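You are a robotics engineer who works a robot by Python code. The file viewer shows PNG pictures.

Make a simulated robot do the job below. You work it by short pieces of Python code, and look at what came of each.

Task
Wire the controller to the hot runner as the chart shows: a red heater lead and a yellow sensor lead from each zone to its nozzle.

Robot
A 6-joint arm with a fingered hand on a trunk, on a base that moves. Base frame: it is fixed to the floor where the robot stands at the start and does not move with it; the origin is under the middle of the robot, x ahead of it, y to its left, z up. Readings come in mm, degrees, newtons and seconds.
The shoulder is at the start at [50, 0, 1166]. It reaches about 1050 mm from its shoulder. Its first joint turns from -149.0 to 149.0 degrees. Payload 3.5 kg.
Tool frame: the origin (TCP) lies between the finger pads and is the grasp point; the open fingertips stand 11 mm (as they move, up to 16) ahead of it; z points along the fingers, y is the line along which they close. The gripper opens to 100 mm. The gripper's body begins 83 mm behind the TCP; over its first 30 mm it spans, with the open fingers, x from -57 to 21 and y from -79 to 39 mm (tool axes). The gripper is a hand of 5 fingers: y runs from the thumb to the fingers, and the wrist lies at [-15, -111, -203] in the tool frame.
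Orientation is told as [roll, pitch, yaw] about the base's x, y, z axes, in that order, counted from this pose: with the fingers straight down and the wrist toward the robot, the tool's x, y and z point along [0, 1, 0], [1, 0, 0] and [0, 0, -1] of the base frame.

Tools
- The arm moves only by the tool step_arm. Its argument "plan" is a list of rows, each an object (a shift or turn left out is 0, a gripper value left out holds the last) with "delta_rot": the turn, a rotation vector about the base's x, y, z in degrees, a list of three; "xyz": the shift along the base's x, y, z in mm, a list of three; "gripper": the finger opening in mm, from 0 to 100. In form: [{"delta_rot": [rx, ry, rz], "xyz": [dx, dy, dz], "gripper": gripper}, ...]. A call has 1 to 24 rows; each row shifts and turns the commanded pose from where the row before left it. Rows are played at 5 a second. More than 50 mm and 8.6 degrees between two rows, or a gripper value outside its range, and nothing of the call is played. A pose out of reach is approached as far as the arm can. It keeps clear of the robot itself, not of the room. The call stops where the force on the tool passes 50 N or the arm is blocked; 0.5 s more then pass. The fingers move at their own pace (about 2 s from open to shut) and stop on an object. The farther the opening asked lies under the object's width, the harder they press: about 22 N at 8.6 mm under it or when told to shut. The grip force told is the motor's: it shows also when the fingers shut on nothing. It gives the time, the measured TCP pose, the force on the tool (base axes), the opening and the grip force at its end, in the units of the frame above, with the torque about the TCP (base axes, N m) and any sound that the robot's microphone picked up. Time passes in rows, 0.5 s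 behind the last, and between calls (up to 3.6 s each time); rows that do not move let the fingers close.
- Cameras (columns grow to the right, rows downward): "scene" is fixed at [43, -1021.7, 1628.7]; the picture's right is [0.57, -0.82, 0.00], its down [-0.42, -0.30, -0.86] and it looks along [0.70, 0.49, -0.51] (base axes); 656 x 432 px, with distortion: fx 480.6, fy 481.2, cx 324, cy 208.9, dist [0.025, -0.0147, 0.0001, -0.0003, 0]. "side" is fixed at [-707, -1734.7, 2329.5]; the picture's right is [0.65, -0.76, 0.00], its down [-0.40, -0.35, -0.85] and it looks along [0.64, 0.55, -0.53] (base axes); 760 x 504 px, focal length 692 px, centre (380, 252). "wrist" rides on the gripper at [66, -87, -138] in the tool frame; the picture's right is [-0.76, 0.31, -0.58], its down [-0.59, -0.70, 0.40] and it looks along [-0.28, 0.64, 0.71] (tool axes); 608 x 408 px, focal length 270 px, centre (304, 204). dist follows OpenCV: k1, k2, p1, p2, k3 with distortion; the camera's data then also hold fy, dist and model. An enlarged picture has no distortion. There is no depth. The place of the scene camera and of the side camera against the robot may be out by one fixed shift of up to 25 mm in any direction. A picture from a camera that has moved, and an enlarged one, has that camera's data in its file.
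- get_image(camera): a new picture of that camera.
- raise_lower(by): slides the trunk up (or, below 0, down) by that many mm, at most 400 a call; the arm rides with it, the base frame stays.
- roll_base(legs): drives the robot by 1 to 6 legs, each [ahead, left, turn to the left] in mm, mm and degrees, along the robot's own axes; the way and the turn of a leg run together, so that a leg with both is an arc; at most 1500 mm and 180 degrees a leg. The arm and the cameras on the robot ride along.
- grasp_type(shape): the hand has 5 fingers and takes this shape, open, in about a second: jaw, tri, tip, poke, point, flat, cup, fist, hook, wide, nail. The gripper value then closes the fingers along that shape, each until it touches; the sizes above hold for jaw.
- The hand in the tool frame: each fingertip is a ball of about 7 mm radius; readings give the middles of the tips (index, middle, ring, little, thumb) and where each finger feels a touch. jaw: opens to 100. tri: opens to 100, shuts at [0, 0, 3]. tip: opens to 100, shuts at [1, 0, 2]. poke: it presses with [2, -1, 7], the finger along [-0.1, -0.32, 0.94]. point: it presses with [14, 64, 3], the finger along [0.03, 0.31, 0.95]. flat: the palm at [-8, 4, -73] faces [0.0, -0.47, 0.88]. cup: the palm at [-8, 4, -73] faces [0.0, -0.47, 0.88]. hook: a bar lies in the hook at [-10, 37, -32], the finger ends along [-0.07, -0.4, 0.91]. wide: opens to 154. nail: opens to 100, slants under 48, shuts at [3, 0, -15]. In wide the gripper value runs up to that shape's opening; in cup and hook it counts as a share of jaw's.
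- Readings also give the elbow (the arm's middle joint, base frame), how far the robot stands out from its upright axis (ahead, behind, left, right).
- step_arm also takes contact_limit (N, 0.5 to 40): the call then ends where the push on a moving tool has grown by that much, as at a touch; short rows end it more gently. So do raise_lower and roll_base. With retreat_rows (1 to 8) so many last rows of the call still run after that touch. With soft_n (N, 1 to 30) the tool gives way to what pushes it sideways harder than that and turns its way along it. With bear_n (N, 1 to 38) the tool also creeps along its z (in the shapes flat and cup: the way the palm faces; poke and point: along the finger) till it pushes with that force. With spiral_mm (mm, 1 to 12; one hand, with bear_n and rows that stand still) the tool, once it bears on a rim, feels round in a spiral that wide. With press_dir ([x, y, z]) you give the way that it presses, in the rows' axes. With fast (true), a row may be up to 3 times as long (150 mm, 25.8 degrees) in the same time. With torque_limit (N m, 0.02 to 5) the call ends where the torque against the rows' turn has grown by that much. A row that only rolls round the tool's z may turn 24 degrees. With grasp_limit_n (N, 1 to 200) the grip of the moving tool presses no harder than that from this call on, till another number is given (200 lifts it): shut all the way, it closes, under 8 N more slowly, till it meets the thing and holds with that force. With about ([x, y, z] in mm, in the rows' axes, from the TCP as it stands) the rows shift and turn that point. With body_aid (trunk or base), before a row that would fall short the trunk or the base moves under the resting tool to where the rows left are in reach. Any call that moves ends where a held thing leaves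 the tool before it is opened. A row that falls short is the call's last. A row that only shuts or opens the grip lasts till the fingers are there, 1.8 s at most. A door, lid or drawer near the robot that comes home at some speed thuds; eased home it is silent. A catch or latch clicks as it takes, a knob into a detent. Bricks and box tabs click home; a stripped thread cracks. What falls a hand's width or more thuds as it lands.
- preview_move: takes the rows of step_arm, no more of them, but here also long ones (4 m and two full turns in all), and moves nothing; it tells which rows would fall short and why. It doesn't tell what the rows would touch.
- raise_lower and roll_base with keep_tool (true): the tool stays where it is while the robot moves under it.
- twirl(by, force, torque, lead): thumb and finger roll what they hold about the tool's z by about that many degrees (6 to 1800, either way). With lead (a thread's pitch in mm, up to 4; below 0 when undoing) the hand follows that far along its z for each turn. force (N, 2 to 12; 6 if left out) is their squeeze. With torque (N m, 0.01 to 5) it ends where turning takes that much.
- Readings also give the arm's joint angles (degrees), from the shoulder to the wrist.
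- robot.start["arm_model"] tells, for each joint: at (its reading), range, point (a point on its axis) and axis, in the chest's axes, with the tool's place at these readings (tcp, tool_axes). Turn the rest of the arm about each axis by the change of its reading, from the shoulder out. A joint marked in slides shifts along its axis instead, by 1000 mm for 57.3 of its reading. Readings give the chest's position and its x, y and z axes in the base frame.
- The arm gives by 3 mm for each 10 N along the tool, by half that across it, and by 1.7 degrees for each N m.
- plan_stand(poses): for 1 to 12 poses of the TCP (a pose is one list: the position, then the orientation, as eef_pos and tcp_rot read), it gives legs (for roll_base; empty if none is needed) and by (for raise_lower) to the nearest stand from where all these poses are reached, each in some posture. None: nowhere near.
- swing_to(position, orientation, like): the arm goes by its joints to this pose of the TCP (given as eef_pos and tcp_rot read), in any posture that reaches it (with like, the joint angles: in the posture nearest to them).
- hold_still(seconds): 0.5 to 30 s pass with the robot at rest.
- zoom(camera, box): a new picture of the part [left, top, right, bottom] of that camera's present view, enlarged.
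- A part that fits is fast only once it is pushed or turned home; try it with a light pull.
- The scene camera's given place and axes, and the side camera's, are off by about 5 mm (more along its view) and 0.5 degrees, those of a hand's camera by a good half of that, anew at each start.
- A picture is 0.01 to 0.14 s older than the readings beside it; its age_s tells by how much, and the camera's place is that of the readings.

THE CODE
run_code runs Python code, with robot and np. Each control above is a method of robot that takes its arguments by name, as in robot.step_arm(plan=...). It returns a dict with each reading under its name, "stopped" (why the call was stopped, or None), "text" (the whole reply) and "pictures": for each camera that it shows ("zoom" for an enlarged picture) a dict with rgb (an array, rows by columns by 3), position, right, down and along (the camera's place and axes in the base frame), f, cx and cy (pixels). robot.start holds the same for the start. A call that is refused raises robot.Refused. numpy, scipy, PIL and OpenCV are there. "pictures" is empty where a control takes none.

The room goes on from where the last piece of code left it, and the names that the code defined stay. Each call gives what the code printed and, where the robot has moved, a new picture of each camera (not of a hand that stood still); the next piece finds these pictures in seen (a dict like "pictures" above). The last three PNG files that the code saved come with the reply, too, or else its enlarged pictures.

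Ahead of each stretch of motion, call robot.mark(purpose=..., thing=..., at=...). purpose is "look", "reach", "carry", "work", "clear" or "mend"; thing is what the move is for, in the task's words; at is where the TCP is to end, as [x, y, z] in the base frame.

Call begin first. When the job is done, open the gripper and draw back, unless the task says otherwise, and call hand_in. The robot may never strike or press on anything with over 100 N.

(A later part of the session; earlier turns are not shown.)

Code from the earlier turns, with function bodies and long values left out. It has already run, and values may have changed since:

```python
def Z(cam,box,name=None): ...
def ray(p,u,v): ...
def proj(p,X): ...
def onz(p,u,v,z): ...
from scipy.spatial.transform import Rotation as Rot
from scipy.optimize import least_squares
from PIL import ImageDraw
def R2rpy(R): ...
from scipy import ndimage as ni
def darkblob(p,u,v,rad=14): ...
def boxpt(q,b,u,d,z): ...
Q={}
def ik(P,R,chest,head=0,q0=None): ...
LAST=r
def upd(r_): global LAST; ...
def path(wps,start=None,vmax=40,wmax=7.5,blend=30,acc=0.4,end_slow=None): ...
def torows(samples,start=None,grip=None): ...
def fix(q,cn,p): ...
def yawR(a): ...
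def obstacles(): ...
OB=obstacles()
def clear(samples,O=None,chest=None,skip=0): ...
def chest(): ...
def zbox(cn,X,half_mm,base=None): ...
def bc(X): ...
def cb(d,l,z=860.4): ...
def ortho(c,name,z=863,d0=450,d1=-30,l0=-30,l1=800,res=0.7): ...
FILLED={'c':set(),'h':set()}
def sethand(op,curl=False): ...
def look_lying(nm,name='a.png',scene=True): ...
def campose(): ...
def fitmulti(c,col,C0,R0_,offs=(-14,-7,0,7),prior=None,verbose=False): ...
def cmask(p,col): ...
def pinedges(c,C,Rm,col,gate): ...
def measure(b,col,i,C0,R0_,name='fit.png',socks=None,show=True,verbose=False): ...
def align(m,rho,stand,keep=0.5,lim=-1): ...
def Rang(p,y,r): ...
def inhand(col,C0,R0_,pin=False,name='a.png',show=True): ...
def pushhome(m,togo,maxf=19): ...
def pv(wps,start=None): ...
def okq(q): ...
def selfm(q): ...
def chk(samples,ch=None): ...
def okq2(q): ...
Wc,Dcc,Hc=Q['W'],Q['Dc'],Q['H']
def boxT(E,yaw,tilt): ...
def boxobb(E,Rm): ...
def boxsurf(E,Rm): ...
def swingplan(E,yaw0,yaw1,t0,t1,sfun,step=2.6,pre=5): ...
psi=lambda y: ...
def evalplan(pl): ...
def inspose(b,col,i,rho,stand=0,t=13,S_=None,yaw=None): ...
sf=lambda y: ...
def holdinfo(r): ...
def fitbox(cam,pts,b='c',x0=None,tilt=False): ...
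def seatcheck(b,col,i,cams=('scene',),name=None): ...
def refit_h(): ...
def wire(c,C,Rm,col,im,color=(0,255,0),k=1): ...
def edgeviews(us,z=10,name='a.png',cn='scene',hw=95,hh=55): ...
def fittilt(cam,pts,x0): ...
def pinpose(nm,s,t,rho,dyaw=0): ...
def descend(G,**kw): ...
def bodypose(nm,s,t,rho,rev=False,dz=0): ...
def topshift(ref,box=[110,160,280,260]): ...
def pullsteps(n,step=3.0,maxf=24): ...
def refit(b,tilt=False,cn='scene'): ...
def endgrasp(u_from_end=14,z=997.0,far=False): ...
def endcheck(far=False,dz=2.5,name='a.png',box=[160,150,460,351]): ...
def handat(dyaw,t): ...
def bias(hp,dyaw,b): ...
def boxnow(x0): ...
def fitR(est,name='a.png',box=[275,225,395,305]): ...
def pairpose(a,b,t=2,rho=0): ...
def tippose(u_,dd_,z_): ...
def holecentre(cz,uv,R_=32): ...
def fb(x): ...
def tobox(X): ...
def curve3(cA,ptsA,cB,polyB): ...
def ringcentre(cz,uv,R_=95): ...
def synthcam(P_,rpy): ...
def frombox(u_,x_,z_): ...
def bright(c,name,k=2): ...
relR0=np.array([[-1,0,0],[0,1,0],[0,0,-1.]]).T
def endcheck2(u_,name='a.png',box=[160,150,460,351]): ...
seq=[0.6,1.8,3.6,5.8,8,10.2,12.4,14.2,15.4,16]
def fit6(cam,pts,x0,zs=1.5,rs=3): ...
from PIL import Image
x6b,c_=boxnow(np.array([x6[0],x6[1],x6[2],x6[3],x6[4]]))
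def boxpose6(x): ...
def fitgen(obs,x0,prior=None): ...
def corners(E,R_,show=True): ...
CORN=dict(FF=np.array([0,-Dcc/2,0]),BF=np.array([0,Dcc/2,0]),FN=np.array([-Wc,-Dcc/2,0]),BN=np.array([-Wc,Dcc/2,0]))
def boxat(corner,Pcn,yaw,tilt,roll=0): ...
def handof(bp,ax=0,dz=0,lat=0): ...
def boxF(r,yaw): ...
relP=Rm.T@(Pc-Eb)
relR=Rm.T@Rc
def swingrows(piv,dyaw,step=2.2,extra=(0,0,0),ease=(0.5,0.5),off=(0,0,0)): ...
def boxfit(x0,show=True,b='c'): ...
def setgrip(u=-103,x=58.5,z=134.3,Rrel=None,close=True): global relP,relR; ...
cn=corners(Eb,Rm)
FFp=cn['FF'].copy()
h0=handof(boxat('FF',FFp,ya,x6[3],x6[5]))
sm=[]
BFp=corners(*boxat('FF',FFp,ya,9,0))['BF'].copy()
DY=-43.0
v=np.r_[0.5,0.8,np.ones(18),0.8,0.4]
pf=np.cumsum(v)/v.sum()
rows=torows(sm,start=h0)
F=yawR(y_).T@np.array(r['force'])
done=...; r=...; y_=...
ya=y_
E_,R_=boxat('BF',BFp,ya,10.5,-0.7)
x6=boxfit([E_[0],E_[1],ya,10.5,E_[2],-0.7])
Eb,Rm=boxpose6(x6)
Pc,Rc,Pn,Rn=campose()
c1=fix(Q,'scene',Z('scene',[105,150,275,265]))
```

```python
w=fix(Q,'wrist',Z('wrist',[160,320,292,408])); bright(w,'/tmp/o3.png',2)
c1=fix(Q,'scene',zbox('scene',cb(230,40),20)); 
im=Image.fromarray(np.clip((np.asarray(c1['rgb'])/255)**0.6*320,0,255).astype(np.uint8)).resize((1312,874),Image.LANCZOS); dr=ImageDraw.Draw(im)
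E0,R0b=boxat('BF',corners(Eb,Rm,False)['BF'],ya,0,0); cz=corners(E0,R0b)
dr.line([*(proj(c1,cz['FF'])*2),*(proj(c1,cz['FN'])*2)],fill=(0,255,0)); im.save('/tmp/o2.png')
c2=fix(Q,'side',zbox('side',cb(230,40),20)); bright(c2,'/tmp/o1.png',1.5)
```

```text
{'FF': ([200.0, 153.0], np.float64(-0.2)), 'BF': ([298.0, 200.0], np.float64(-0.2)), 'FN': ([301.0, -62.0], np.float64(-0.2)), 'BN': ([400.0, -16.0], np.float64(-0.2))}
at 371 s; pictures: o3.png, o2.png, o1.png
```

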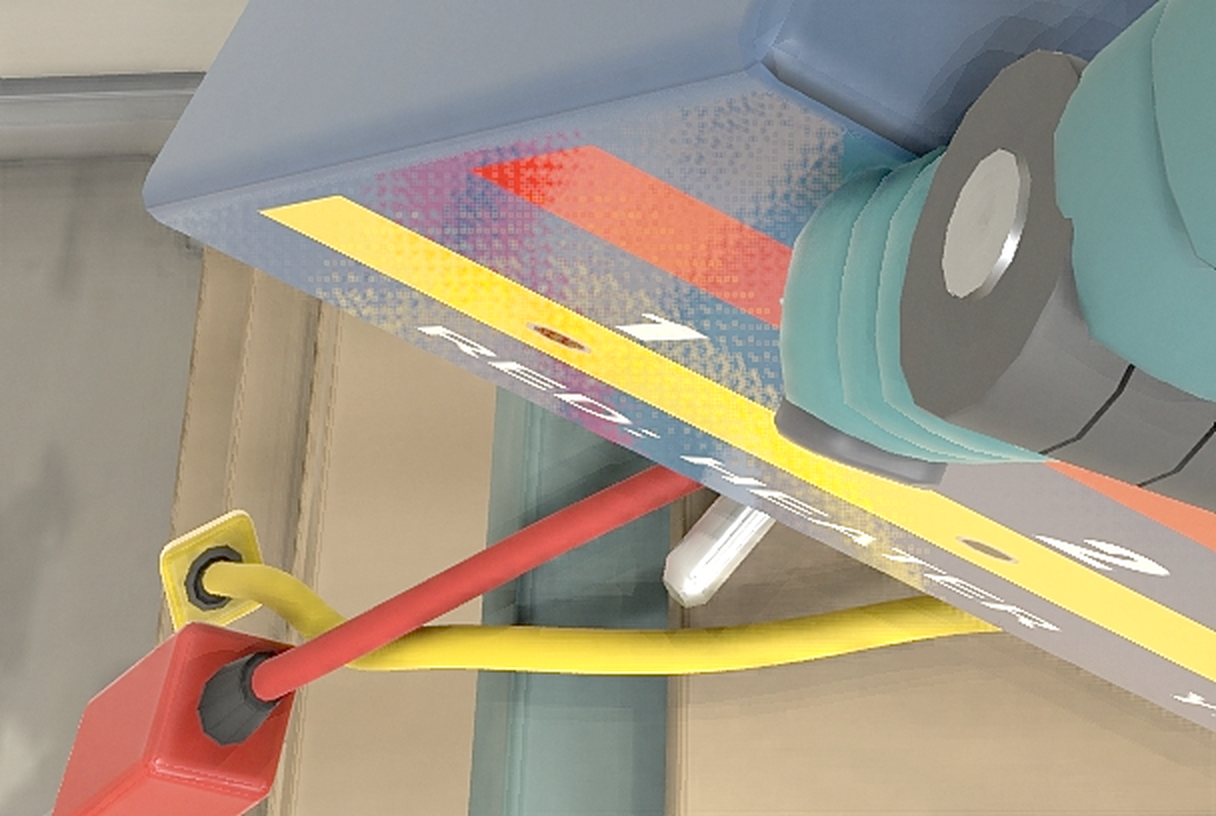

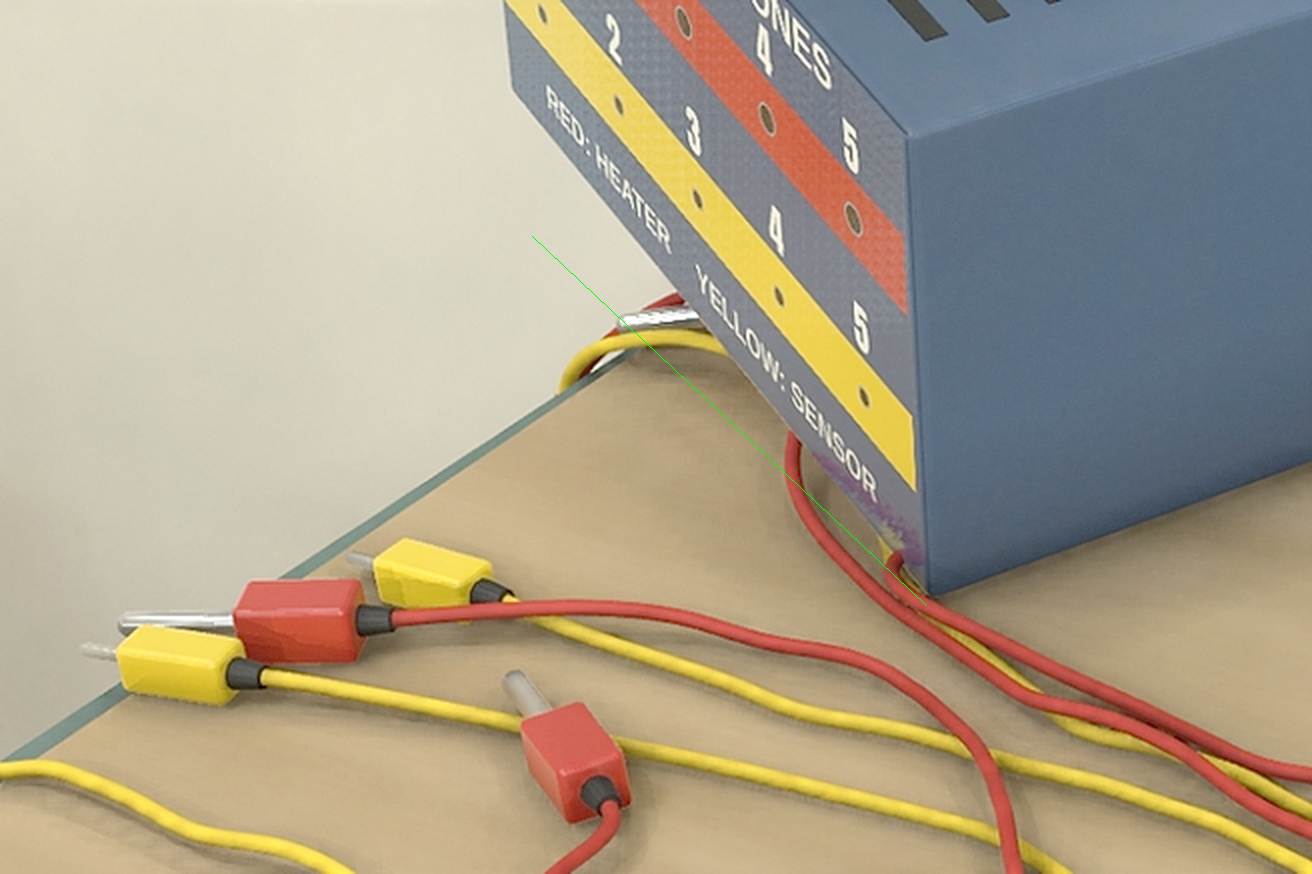

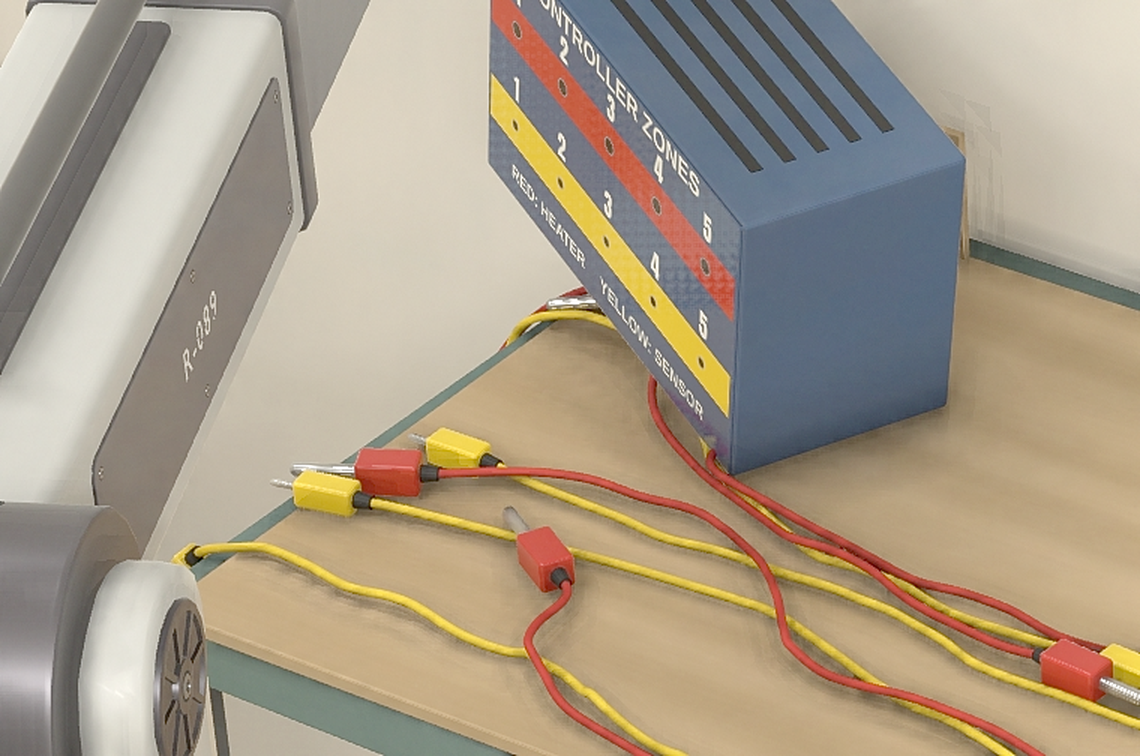

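```python
def tri_(obs):
    A=np.zeros((3,3)); b=np.zeros(3)
    for c,u,v in obs:
        o,d=ray(c,u,v); d=d/np.linalg.norm(d); M=np.eye(3)-np.outer(d,d); A+=M; b+=M@o
    return np.linalg.solve(A,b)
tip=tri_([(w,690/2,585/2),(c1,627/2,323/2)]); print(tip,bc(tip),tobox(tip))
p2=onz(w,748/2,505/2,tip[2]); p3=onz(c1,697/2,317/2,tip[2]); print(bc(p2),bc(p3))
a=(tip-p2)/np.linalg.norm(tip-p2); a2=(tip-p3)/np.linalg.norm(tip-p3); print(a,a2)
a=(a+a2)/2; Cpl=tip-a*40.5; print('plug',bc(Cpl),tobox(Cpl),np.degrees(np.arctan2(a[1],a[0])))
```

```text
[872.9 115.6 867. ] [266.4   2.4] [-44.4  -3.3 -25.1]
[273.    8.4] [277.2  16.8]
[-0.8  0.5  0. ] [-0.7  0.7  0. ]
plug [293.6  32. ] [-29.3  33.9 -22. ] 141.23770928184004
at 371 s; pictures: none, as the robot has not moved
```

```python
Q['hx'],Q['hy'],Q['ha']=refit('h')[0]; print(Q['hx'],Q['hy'],Q['ha'])
O_=obstacles(); OB['h']=O_['h']; OB['nozzles']=O_['nozzles']
print('hot runner corners',[bc(boxpt(Q,'h',u,d_,0)).round() for u in(-Wc/2,Wc/2) for d_ in (0,108)])
Pc,Rc,Pn,Rn=campose(); relP=Rm.T@(Pc-Eb); relR=Rm.T@Rc; print(relP,LAST['joint angles'])
def Rbox(yaw,tilt,lean=0):
    # lean: turn about the level line along the box (positive = toward the face side)
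    return yawR(yaw)@Rot.from_euler('x',lean,degrees=True).as_matrix()@Rot.from_euler('y',tilt,degrees=True).as_matrix()
def bpose(corner,Pcn,yaw,tilt,lean=0):
    R_=Rbox(yaw,tilt,lean); return np.array(Pcn)-R_@CORN[corner],R_
cn=corners(Eb,Rm); BFp=cn['BF'].copy(); ya=x6[2]; YB=-81.35
seq=[bpose('BF',BFp,ya,t) for t in np.linspace(11,45,8)]
seq+=[bpose('BF',BFp,y,45,-2.5) for y in np.linspace(ya,YB+18,8)]
FF2=corners(*bpose('BF',BFp,YB+18,45))['FF']
seq+=[bpose('FF',FF2,y,45,2.5) for y in np.linspace(YB+18,YB-8,6)]
seq+=[bpose('FF',FF2,YB-8,t) for t in np.linspace(45,90,8)]
corners(*seq[-1]); E_,R_=seq[-1]; print('standing footprint',[bc(E_+R_@[0,y,z]).round() for y in(-Dcc/2,Dcc/2) for z in(0,Hc)])
hs=[handof(b) for b in seq]; c_,hd=chest()
for i,(p,R_) in enumerate(hs):
    q=ik(p,R_,c_,hd); print(i,p.round(),R2rpy(R_).round(),q[[0,1,3,4,5,6]].round(),round(selfm(q)))
print(chk(hs)); sethand(110); Ow={k:v for k,v in OB.items() if k!='c'}; print(clear(hs,Ow))
print(pv([hs[i] for i in (3,7,11,15,18,21,23,25,27,29)],start=(Pc,Rc)))
```

```text
Traceback (most recent call last):
  File "code195", line 1, in <module>
    Q['hx'],Q['hy'],Q['ha']=refit('h')[0]; print(Q['hx'],Q['hy'],Q['ha'])
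    ^^^^^^^^^^^^^^^^^^^^^^^
ValueError: not enough values to unpack (expected 3, got 2)
at 371 s; pictures: 888_zoom.png
```

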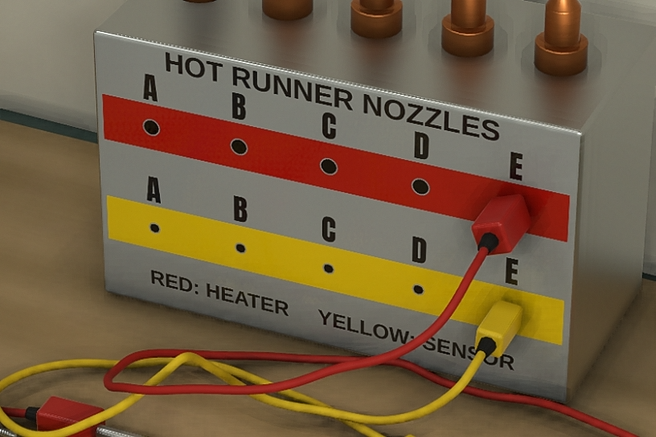

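```python
(xh,eh),nh=refit('h'); print(xh,eh,nh); Q['hx'],Q['hy'],Q['ha']=[float(v) for v in xh]
O_=obstacles(); OB['h']=O_['h']; OB['nozzles']=O_['nozzles']
print('hot runner corners',[bc(boxpt(Q,'h',u,d_,0)).round() for u in(-Wc/2,Wc/2) for d_ in (0,108)])
Pc,Rc,Pn,Rn=campose(); relP=Rm.T@(Pc-Eb); relR=Rm.T@Rc; print(relP,LAST['joint angles'])
def Rbox(yaw,tilt,lean=0):
    # lean: turn about the level line along the box (positive = toward the face side)
    return yawR(yaw)@Rot.from_euler('x',lean,degrees=True).as_matrix()@Rot.from_euler('y',tilt,degrees=True).as_matrix()
def bpose(corner,Pcn,yaw,tilt,lean=0):
    R_=Rbox(yaw,tilt,lean); return np.array(Pcn)-R_@CORN[corner],R_
cn=corners(Eb,Rm); BFp=cn['BF'].copy(); ya=x6[2]; YB=-81.35
seq=[bpose('BF',BFp,ya,t) for t in np.linspace(11,45,8)]
seq+=[bpose('BF',BFp,y,45,-2.5) for y in np.linspace(ya,YB+18,8)]
FF2=corners(*bpose('BF',BFp,YB+18,45))['FF']
seq+=[bpose('FF',FF2,y,45,2.5) for y in np.linspace(YB+18,YB-8,6)]
seq+=[bpose('FF',FF2,YB-8,t) for t in np.linspace(45,90,8)]
corners(*seq[-1]); E_,R_=seq[-1]; print('standing footprint',[bc(E_+R_@[0,y,z]).round() for y in(-Dcc/2,Dcc/2) for z in(0,Hc)])
hs=[handof(b) for b in seq]; c_,hd=chest()
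for i,(p,R_) in enumerate(hs):
    q=ik(p,R_,c_,hd); print(i,p.round(),R2rpy(R_).round(),q[[0,1,3,4,5,6]].round(),round(selfm(q)))
print(chk(hs)); sethand(110); Ow={k:v for k,v in OB.items() if k!='c'}; print(clear(hs,Ow))
print(pv([hs[i] for i in (3,7,11,15,18,21,23,25,27,29)],start=(Pc,Rc)))
```

```text
[ 978.3 -379.3  -78.3] 0.2970774992969609 8
hot runner corners [array([290., 389.]), array([398., 383.]), array([302., 626.]), array([410., 621.])]
[-222.2    4.4  138.3] [-35.6, 91.5, 0.0, 15.3, -25.7, -60.8, 62.9]
{'FF': ([200.0, 154.0], np.float64(0.1)), 'BF': ([298.0, 200.0], np.float64(-0.2)), 'FN': ([298.0, -58.0], np.float64(45.9)), 'BN': ([397.0, -12.0], np.float64(45.6))}
{'FF': ([195.0, 233.0], np.float64(-0.2)), 'BF': ([298.0, 200.0], np.float64(-0.2)), 'FN': ([143.0, 73.0], np.float64(168.2)), 'BN': ([246.0, 39.0], np.float64(168.2))}
{'FF': ([195.0, 233.0], np.float64(-0.2)), 'BF': ([303.0, 248.0], np.float64(-0.2)), 'FN': ([195.0, 233.0], np.float64(238.0)), 'BN': ([303.0, 248.0], np.float64(238.0))}
standing footprint [array([195., 233.]), array([175., 376.]), array([303., 248.]), array([283., 392.])]
0 [ 940.  124. 1038.] [ 12.  -1. -17.] [-36.  91.  15. -26. -61.  63.] 54
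1 [ 936.  108. 1054.] [ 17.  -1. -17.] [-34.  92.  14. -23. -58.  63.] 57
2 [ 931.   92. 1068.] [ 22.  -1. -17.] [-33.  93.  13. -20. -54.  63.] 61
3 [ 926.   75. 1081.] [ 27.  -1. -17.] [-31.  93.  11. -16. -51.  62.] 64
4 [ 920.   56. 1092.] [ 31.  -1. -17.] [-29.  94.  10. -12. -47.  60.] 68
5 [ 915.   37. 1101.] [ 36.  -1. -17.] [-27.  94.   8.  -6. -44.  58.] 71
6 [ 909.   17. 1109.] [ 41.  -1. -17.] [-24.  93.   7.  -1. -40.  56.] 75
7 [ 903.   -3. 1115.] [ 46.  -0. -17.] [-22.  93.   6.   6. -36.  52.] 79
8 [ 914.   -7. 1117.] [ 46.   2. -17.] [-21.  93.   7.   9. -39.  51.] 76
9 [ 906.   -9. 1117.] [ 46.   2. -11.] [-19.  93.   7.  18. -41.  39.] 74
10 [ 900.  -13. 1117.] [46.  2. -5.] [-17.  93.   7.  27. -44.  28.] 71
11 [ 893.  -17. 1117.] [46.  2.  1.] [-15.  93.   7.  34. -48.  19.] 67
12 [ 887.  -21. 1117.] [46.  2.  7.] [-14.  93.   8.  40. -53.  10.] 62
13 [ 882.  -27. 1117.] [46.  2. 14.] [-12.  93.   8.  44. -58.   3.] 57
14 [ 877.  -33. 1117.] [46.  2. 20.] [-11.  93.   9.  47. -63.  -3.] 52
15 [ 873.  -39. 1117.] [46.  2. 26.] [-10.  93.  10.  50. -68.  -8.] 47
16 [ 853.  -49. 1117.] [46. -3. 26.] [ -9.  92.   8.  54. -66. -13.] 49
17 [ 860.  -51. 1117.] [46. -3. 21.] [ -9.  92.   7.  52. -61.  -9.] 54
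18 [ 866.  -53. 1117.] [46. -3. 15.] [-10.  93.   7.  49. -57.  -5.] 58
19 [ 872.  -56. 1117.] [46. -3. 10.] [-10.  93.   6.  46. -53.  -0.] 62
20 [ 878.  -60. 1117.] [46. -3.  5.] [-11.  93.   6.  42. -49.   5.] 66
21 [ 884.  -64. 1117.] [46. -3. -0.] [-12.  93.   5.  38. -45.  11.] 70
22 [ 895.  -63. 1115.] [46. -0. -0.] [-11.  93.   6.  37. -47.  13.] 68
23 [ 895.  -92. 1120.] [52. -0. -0.] [ -7.  92.   6.  48. -48.   7.] 67
24 [ 896. -122. 1122.] [59. -0. -0.] [ -3.  90.   6.  58. -50.   2.] 65
25 [ 896. -151. 1120.] [65. -0. -0.] [  1.  88.   6.  67. -52.  -3.] 63
26 [ 896. -180. 1115.] [72. -0. -0.] [  4.  85.   6.  76. -55.  -7.] 60
27 [ 897. -208. 1107.] [78. -0. -0.] [  7.  82.   6.  84. -59. -11.] 56
28 [ 897. -235. 1096.] [85.  0. -0.] [ 10.  79.   7.  91. -62. -13.] 53
29 [ 897. -261. 1082.] [91.  0. -0.] [ 12.  76.   7.  97. -66. -15.] 49
[]
{'nozzles': (31.1, 29, 4), 'wall': (23.5, 0, 4)}
every row is in reach
fingertips at the last pose, as now bent (base frame): [[955.0, -265.0, 1096.0], [954.0, -260.0, 1078.0], [955.0, -264.0, 1062.0], [946.0, -282.0, 1045.0], [835.0, -262.0, 1090.0]]
at 371 s; pictures: scene, wrist, side, 890_zoom.png
```

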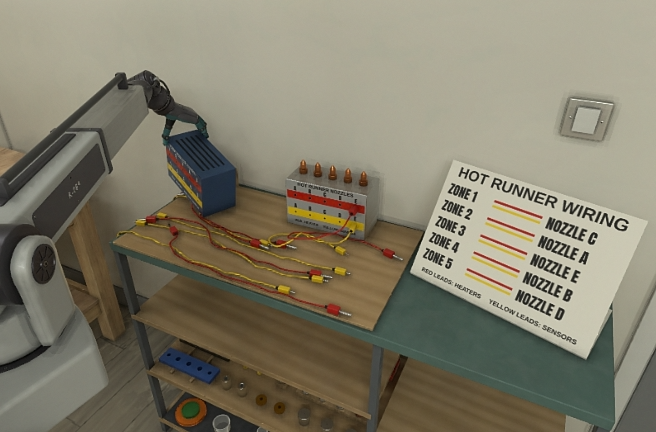

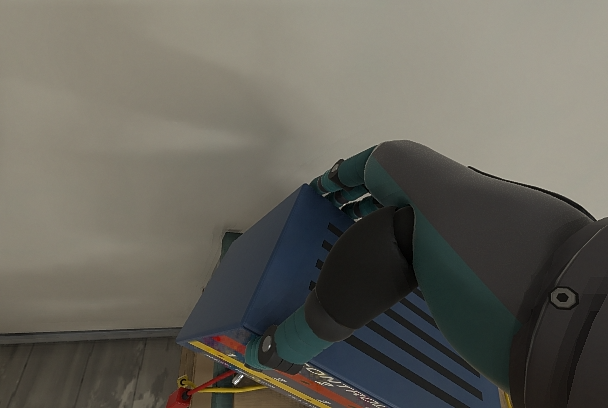

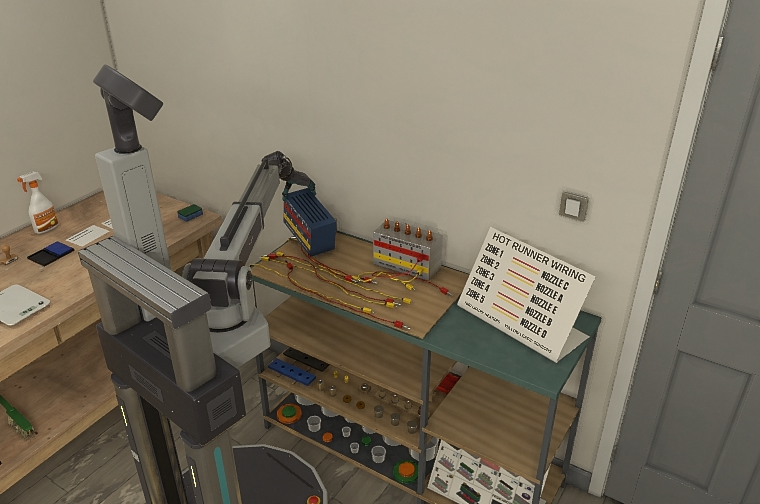

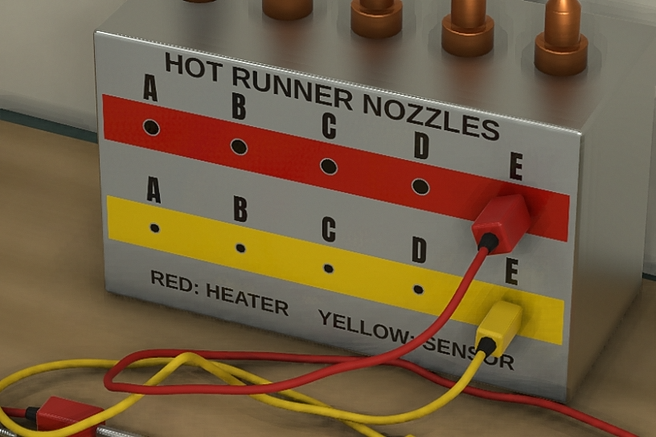

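```python
def bstate(r,fit=True):
    global Eb,Rm,x6
    F=np.array(r.get('mean force') or r['force']); M=np.array(r['moment']); P_=np.array(r['eef_pos'])
    y_=Rm[:,1]; rad=Rm@np.array([relP[0],0,relP[2]]); rad/=np.linalg.norm(rad); tan=np.cross(y_,rad)
    print('F radial(+ = pressing),tang,back',np.round([F@rad,F@tan,F@y_],1),'M(rad,tan,y)',np.round([M@rad,M@tan,M@y_],2),'grip',r['grasp_force'],r.get('touch'),r['stopped'],r.get('heard'))
    return np.array([F@rad,F@tan,F@y_])
def x6of(E,R_):
    e=Rot.from_matrix(R_).as_euler('ZYX',degrees=True); return np.array([E[0],E[1],e[0],e[1],E[2],e[2]])
def boxfit2(E,R_,show=True,skip=(),cn_='scene'):
    """free 6-DoF fit round a guess; lowest corner on the board"""
    c_=fix(Q,cn_,zbox(cn_,E+R_@[-Wc/2,-Dcc/2,72],125))
    g=np.asarray(c_['rgb']).astype(float).max(2); dog=ni.gaussian_filter(g,1.3)-ni.gaussian_filter(g,4)
    ks=[(k,i) for k in 'ry' for i in range(5) if (k,i) not in FILLED['c'] and (k,i) not in skip]; B=np.array([[(i-2)*Q['s']-Wc/2,-Dcc/2,Q['z'+k]] for k,i in ks]); best=None
    du,dv=np.meshgrid(np.arange(-25,26),np.arange(-20,21))
    for dy in (-4,-2,0,2,4):
        for dt in (-2,-1,0,1,2):
            R2=yawR(dy)@R_@Rot.from_euler('y',dt,degrees=True).as_matrix(); uv=proj(c_,E+B@R2.T)
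            sc=sum(np.maximum(ni.map_coordinates(dog,[dv+p[1]-0.5,du+p[0]-0.5],order=1,mode='nearest'),-45) for p in uv); j=np.unravel_index(sc.argmin(),sc.shape)
            if best is None or sc[j]<best[0]: best=(sc[j],uv+[du[j],dv[j]],R2)
    UV=[];BB=[]
    for b,uv in zip(B,best[1]):
        try:
            o=darkblob(c_,*uv,rad=8)[:2]
            if np.hypot(*(np.array(o)-uv))<4: UV.append(o); BB.append(b)
        except Exception: pass
    UV=np.array(UV); BB=np.array(BB); Cn=np.array(list(CORN.values())+[v+[0,0,Hc] for v in CORN.values()])
    def P_(x): return E+x[:3],Rot.from_rotvec(np.radians(x[3:])).as_matrix()@R_
    def f(x):
        E2,R2=P_(x); return np.r_[((proj(c_,E2+BB@R2.T)-UV)/0.25).ravel(),((E2+Cn@R2.T)[:,2].min()-860.3)/0.5,x[3:]/2.0]
    s=least_squares(f,np.zeros(6)); E2,R2=P_(s.x)
    if show: print('fit',s.x.round(1),'n',len(UV),'err',np.abs(s.fun[:-4]).max().round(1),'yaw,tilt',np.degrees([np.arctan2(R2[1,1],R2[0,1])-np.pi/2,np.arctan2(-R2[2,0],R2[2,2])]).round(1),'lean',np.degrees(np.arcsin(R2[2,1])).round(1)); corners(E2,R2)
    return E2,R2
def bmove(seq,rad=0,hold=2,corr=(0,0,0)):
    """moves the hand rigidly with the box along seq; rad: mm outward added on the way"""
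    global Eb,Rm
    u=np.array([relP[0],0,relP[2]]); u/=np.linalg.norm(u); h0=handof((Eb,Rm)); n=len(seq); sm=[]
    for i,b in enumerate(seq):
        p,R_=handof(b); f=min(1,(i+1)/max(1,min(n,6))); sm.append((p+b[1]@(u*rad+np.array(corr))*f,R_))
    bad=chk(sm); assert not bad,bad
    rows=torows(sm,start=h0)+[{}]*hold; assert len(rows)<=24
    r=upd(robot.step_arm(plan=rows)); Eb,Rm=seq[-1]
    assert not r['stopped'],r['stopped']
    return r
def ease(n,a=0.45,b=0.45):
    v=np.ones(n); v[0]=a; v[-1]=b
    if n>5: v[1]=(1+a)/2+0.1; v[-2]=(1+b)/2+0.1
    return np.cumsum(v)/v.sum()
t0=x6[3]; Eb,Rm=bpose('BF',BFp,ya,t0); relP=Rm.T@(Pc-Eb); relR=Rm.T@Rc; bstate(LAST)
seq=[bpose('BF',BFp,ya,t0+(28-t0)*f) for f in ease(8)]
robot.mark(purpose='mend',thing='controller',at=[float(x) for x in handof(bpose('BF',BFp,ya,45))[0]])
r=bmove(seq,rad=-0.8); bstate(r); E2,R2=boxfit2(Eb,Rm); Pc,Rc,Pn,Rn=campose(); print('hand in box',R2.T@(Pc-E2),relP)
```

```text
F radial(+ = pressing),tang,back [ -1.6 -16.9  -4.5] M(rad,tan,y) [-0.3  0.4  0. ] grip 21.7 [[7.4, 53.1, -5.0], [-9.3, 53.3, -0.4], [-26.4, 52.9, -5.4], None, [1.1, -56.7, -3.9]] None None
F radial(+ = pressing),tang,back [ -4.8 -11.5  -3.2] M(rad,tan,y) [-0.3  0.3  0. ] grip 22.5 [[7.2, 52.7, -5.0], [-10.0, 53.5, -1.8], [-27.3, 54.1, -5.3], None, [2.1, -55.6, -2.7]] None None
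fit [ 0.5  0.3  0.   0.4  0.  -0.4] n 10 err 0.8 yaw,tilt [-106.7   28.3] lean -0.1
{'FF': ([200.0, 153.0], np.float64(-0.0)), 'BF': ([299.0, 200.0], np.float64(-0.3)), 'FN': ([290.0, -36.0], np.float64(113.0)), 'BN': ([389.0, 10.0], np.float64(112.7))}
hand in box [-221.3    3.3  140.4] [-222.2    4.8  138.4]
at 374 s; pictures: scene, wrist, side, 896_zoom.png
```

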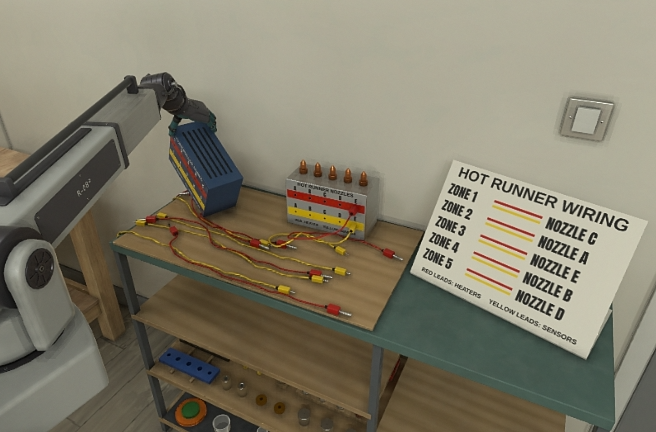

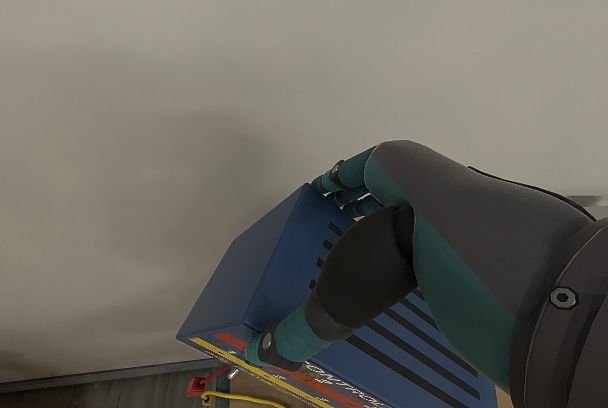

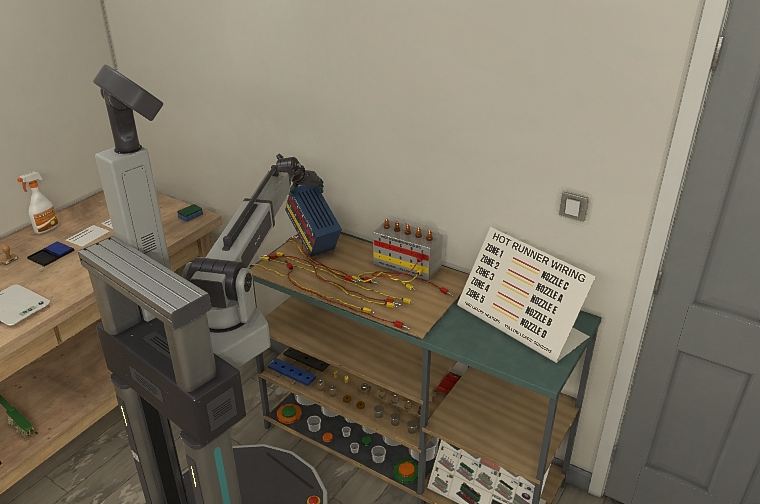

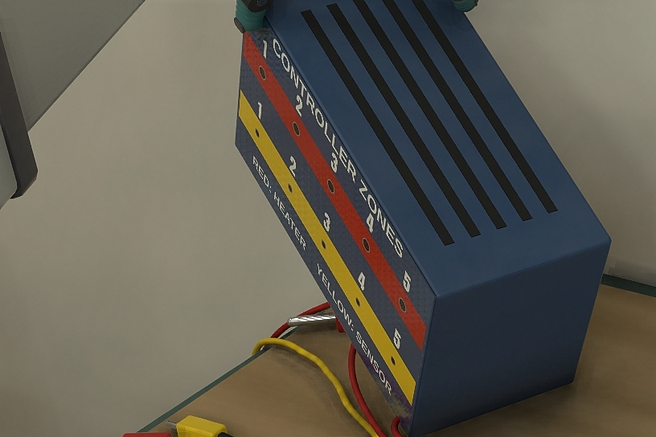

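```python
seq=[bpose('BF',BFp,ya,28+17*f,-2.2*np.clip((f-0.4)/0.6,0,1)) for f in ease(9)]
r=bmove(seq,rad=-2.6); bstate(r); E2,R2=boxfit2(Eb,Rm); Pc,Rc,Pn,Rn=campose(); print('hand in box',R2.T@(Pc-E2),relP)
c1=fix(Q,'scene',Z('scene',[125,150,275,250])); bright(c1,'/tmp/o2.png',2)
```

```text
F radial(+ = pressing),tang,back [-7.3 -5.6 -5.1] M(rad,tan,y) [-0.2  0.3  0.1] grip 22.4 [[7.0, 53.6, -4.9], [-11.2, 54.2, -0.6], [-27.0, 53.6, -3.9], None, [1.0, -55.9, -3.1]] None None
fit [ 1.1  0.4 -0.3  0.7 -0.2 -0.3] n 10 err 0.9 yaw,tilt [-106.6   45.8] lean -2.2
{'FF': ([201.0, 153.0], np.float64(3.7)), 'BF': ([300.0, 200.0], np.float64(-0.5)), 'FN': ([278.0, 6.0], np.float64(174.2)), 'BN': ([376.0, 52.0], np.float64(170.0))}
hand in box [-221.5    2.7  137.9] [-222.2    4.8  138.4]
at 376 s; pictures: scene, wrist, side, o2.png
```

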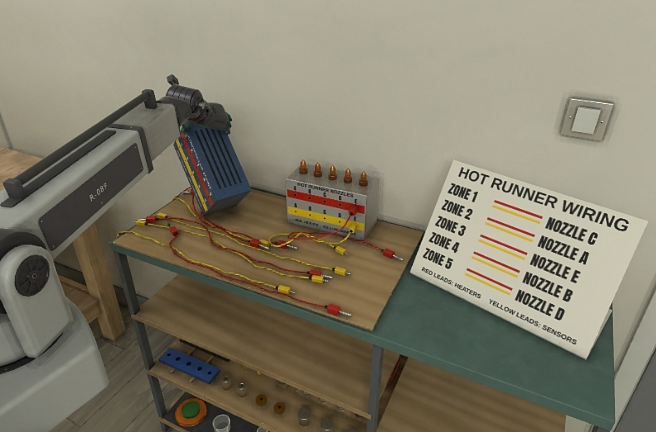

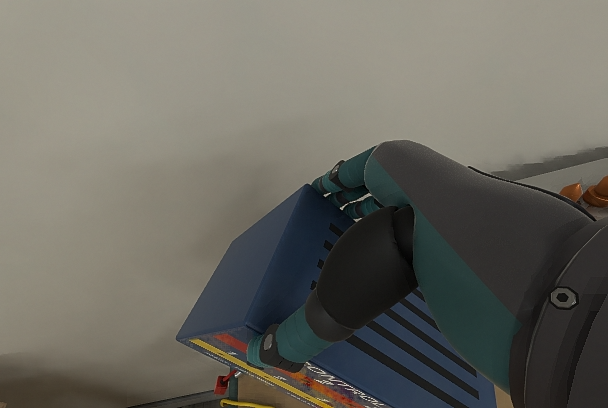

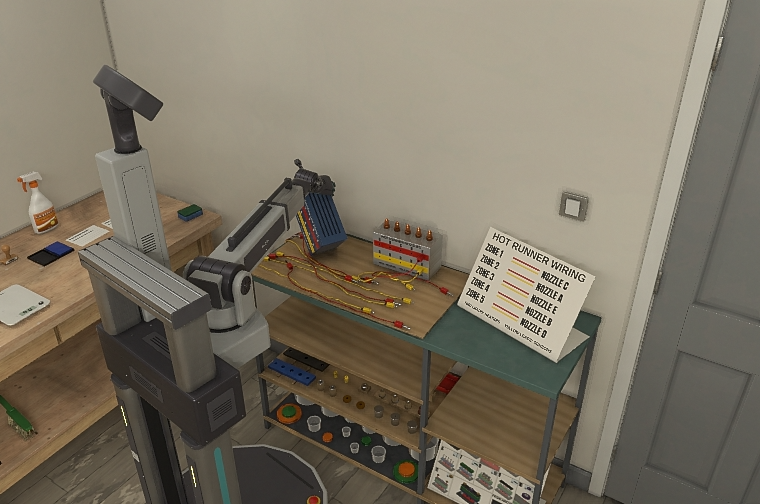

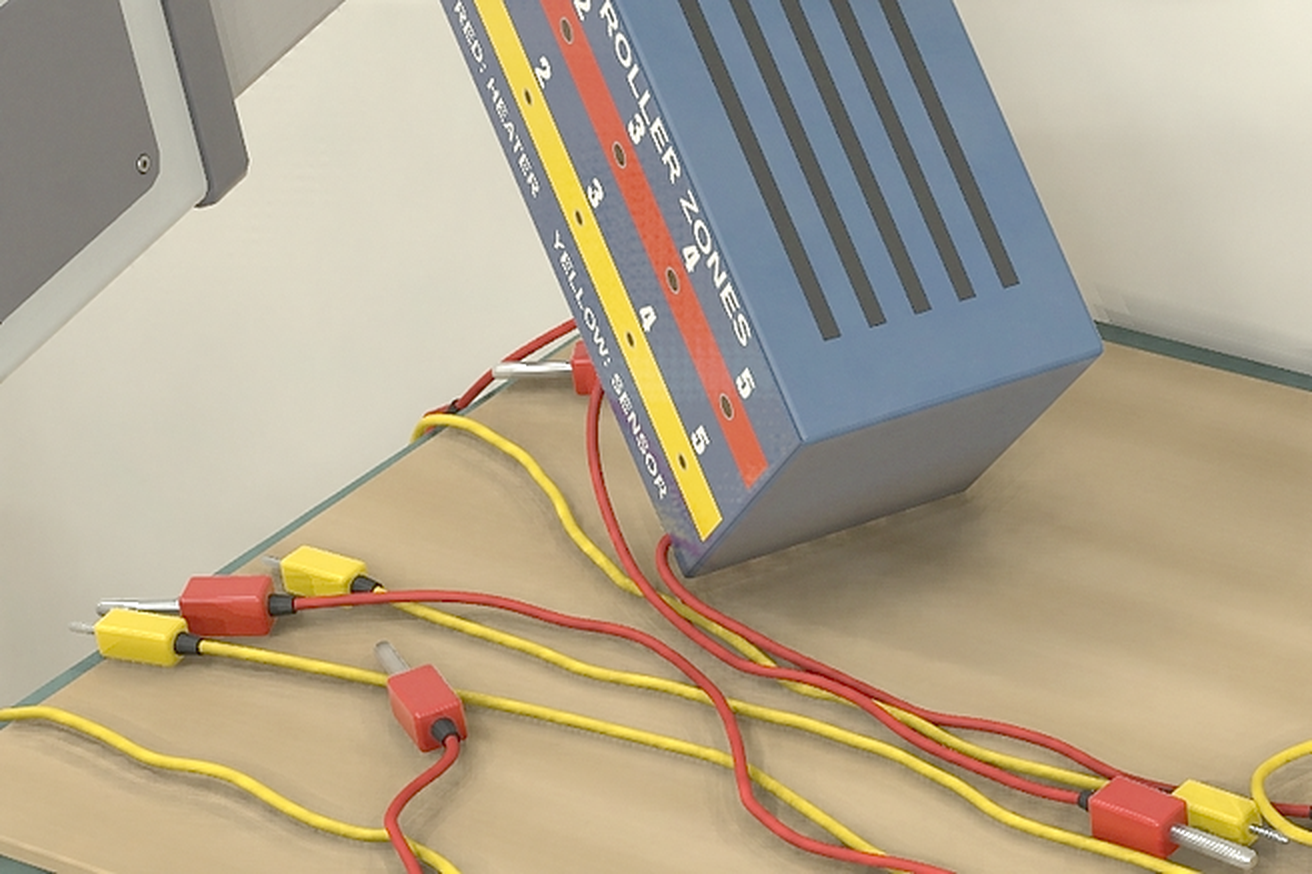

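```python
BFp=(BFp+corners(E2,R2,False)['BF'])/2; BFp[2]=860.1
Eb,Rm=bpose('BF',BFp,ya,45.5,-2.2); Pc,Rc,Pn,Rn=campose(); relP=Rm.T@(Pc-Eb); relR=Rm.T@Rc
y1=YB+10.5
seq=[bpose('BF',BFp,ya+(y1-ya)*f,45.5,-2.2-0.6*min(1,4*f)) for f in ease(13)]
robot.mark(purpose='mend',thing='controller',at=[float(x) for x in handof(seq[-1])[0]])
r=bmove(seq,rad=-1.6); ya=y1; bstate(r); E2,R2=boxfit2(Eb,Rm); Pc,Rc,Pn,Rn=campose(); print('hand in box',R2.T@(Pc-E2),relP)
c1=fix(Q,'scene',Z('scene',[125,150,305,270])); bright(c1,'/tmp/o2.png',2)
```

```text
F radial(+ = pressing),tang,back [-4.8 -5.2 -4.9] M(rad,tan,y) [-0.3  0.6  0.1] grip 22.1 [[8.0, 53.8, -3.6], [-10.0, 54.3, -0.2], [-28.0, 53.9, -4.1], None, [1.3, -56.0, -3.2]] None None
fit [ 0.8 -0.2 -0.9  0.  -0.7 -0.2] n 8 err 0.7 yaw,tilt [-71.1  45.3] lean -2.2
{'FF': ([193.0, 220.0], np.float64(3.8)), 'BF': ([300.0, 200.0], np.float64(-0.3)), 'FN': ([169.0, 54.0], np.float64(173.1)), 'BN': ([276.0, 34.0], np.float64(169.0))}
hand in box [-221.3    4.1  140.3] [-220.8    3.5  138.2]
at 380 s; pictures: scene, wrist, side, o2.png
```

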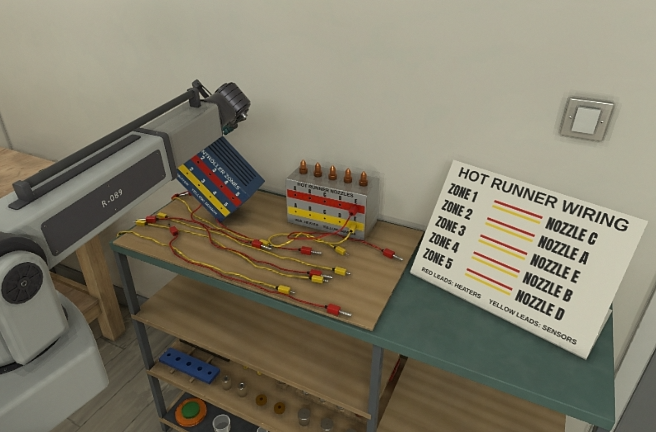

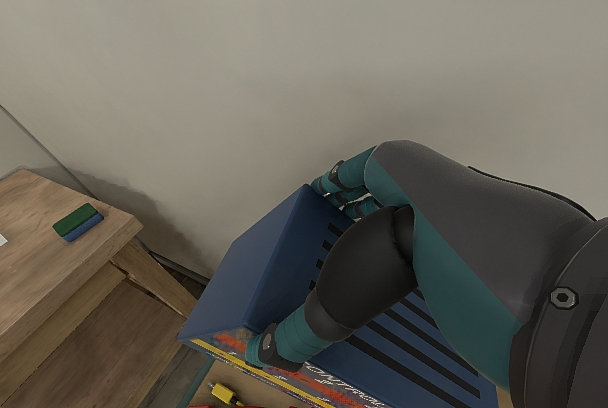

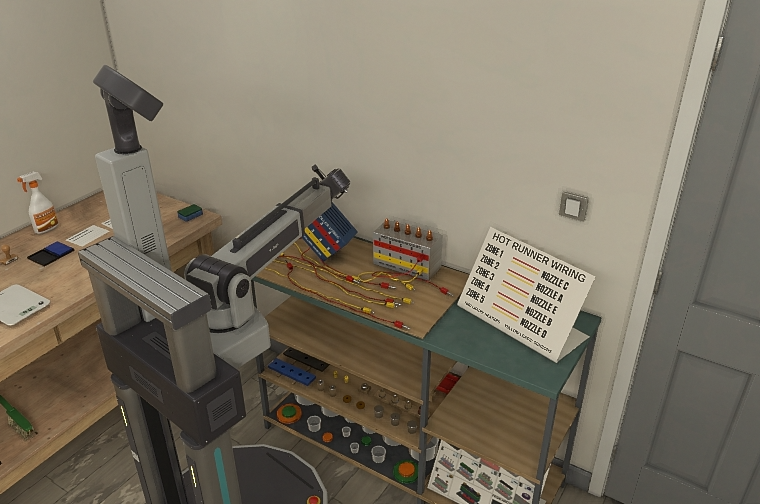

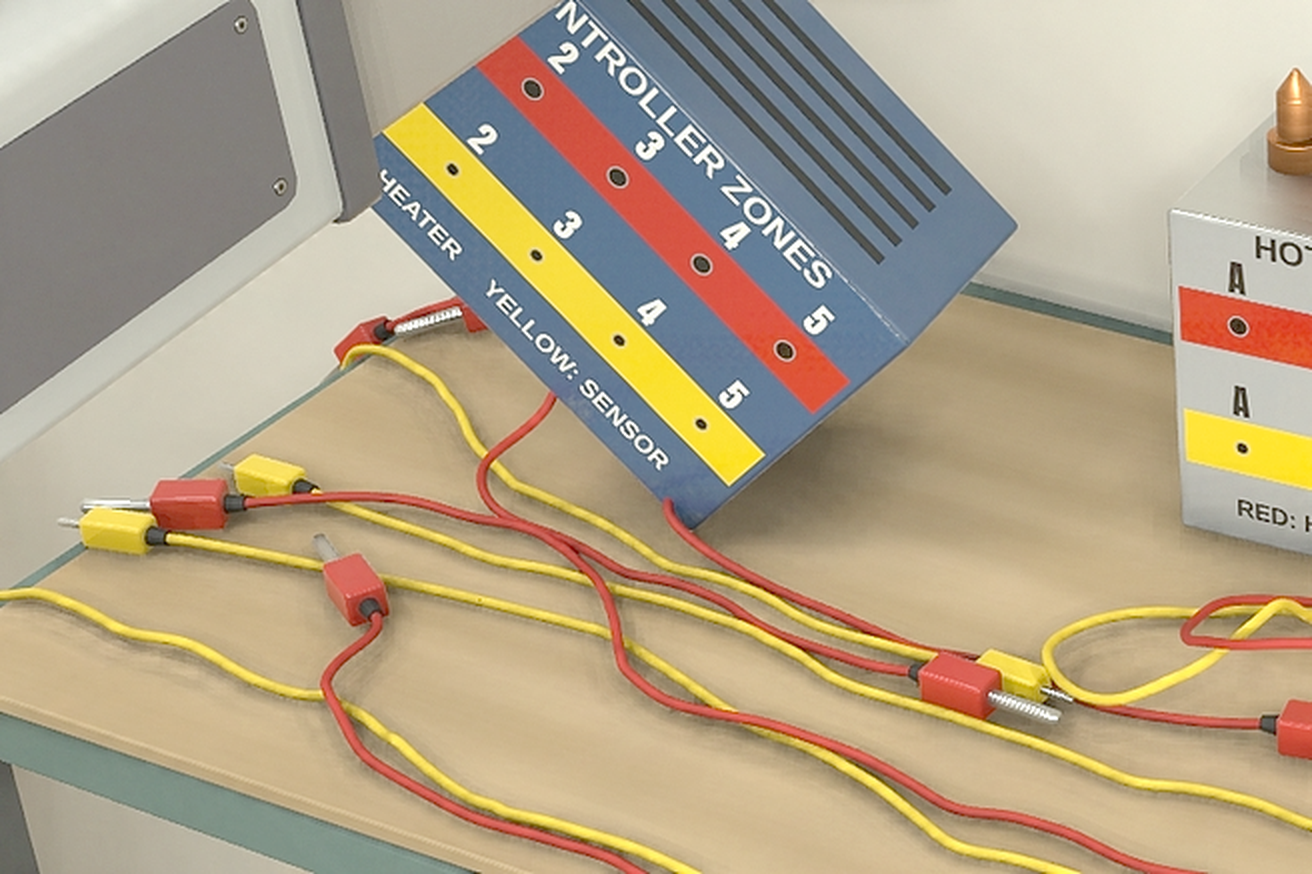

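```python
FFp=corners(*bpose('BF',BFp,ya,45.5,0),show=False)['FF']; y2=YB-3
seq=[bpose('BF',BFp,ya,45.5+1.0*k,l_) for k,l_ in ((1,-1.8),(2,0))]+[bpose('FF',FFp,ya,49,1.7),bpose('FF',FFp,ya,50.5,2.8)]
seq+=[bpose('FF',FFp,ya+(y2-ya)*f,50.5+7.5*f,2.8) for f in ease(5)]+[bpose('FF',FFp,y2,59,1.6),bpose('FF',FFp,y2,60,0.3)]
robot.mark(purpose='mend',thing='controller',at=[float(x) for x in handof(bpose('FF',FFp,y2,90))[0]])
r=bmove(seq,rad=-1.8); ya=y2; bstate(r); E2,R2=boxfit2(Eb,Rm); Pc,Rc,Pn,Rn=campose(); print('hand in box',R2.T@(Pc-E2),relP)
E_,R_=bpose('FF',FFp,y2,90); print('standing footprint',[bc(E_+R_@[0,y,z]).round() for y in(-Dcc/2,Dcc/2) for z in(0,Hc)])
cs=fix(Q,'scene',Z('scene',[110,160,350,320])); im=Image.fromarray(ortho(cs,None,d0=400,d1=0,l0=-60,l1=600,res=0.55)); dr=ImageDraw.Draw(im)
fp=[bc(E_+R_@[0,y,z]) for y,z in((-Dcc/2,0),(-Dcc/2,Hc),(Dcc/2,Hc),(Dcc/2,0),(-Dcc/2,0))]; dr.line([((p[1]+60)/0.55,(400-p[0])/0.55) for p in fp],fill=(0,255,0)); im.save('/tmp/o1.png')
```

```text
F radial(+ = pressing),tang,back [-0.7  0.5  1.8] M(rad,tan,y) [-0.3  0.2  0.1] grip 21.7 [[6.7, 55.1, -4.1], [-9.8, 54.9, -2.2], [-28.5, 55.0, -3.3], None, [1.7, -54.2, -1.2]] None None
fit [ 0.2 -0.8 -0.3  0.3  0.3 -0.3] n 6 err 0.6 yaw,tilt [-84.7  60.3] lean -0.0
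{'FF': ([192.0, 220.0], np.float64(-0.0)), 'BF': ([301.0, 226.0], np.float64(-0.0)), 'FN': ([199.0, 102.0], np.float64(207.0)), 'BN': ([308.0, 109.0], np.float64(207.0))}
hand in box [-220.6    2.6  139.1] [-220.8    3.5  138.2]
standing footprint [array([192., 219.]), array([184., 364.]), array([301., 225.]), array([293., 369.])]
at 384 s; pictures: scene, wrist, side, o1.png
```

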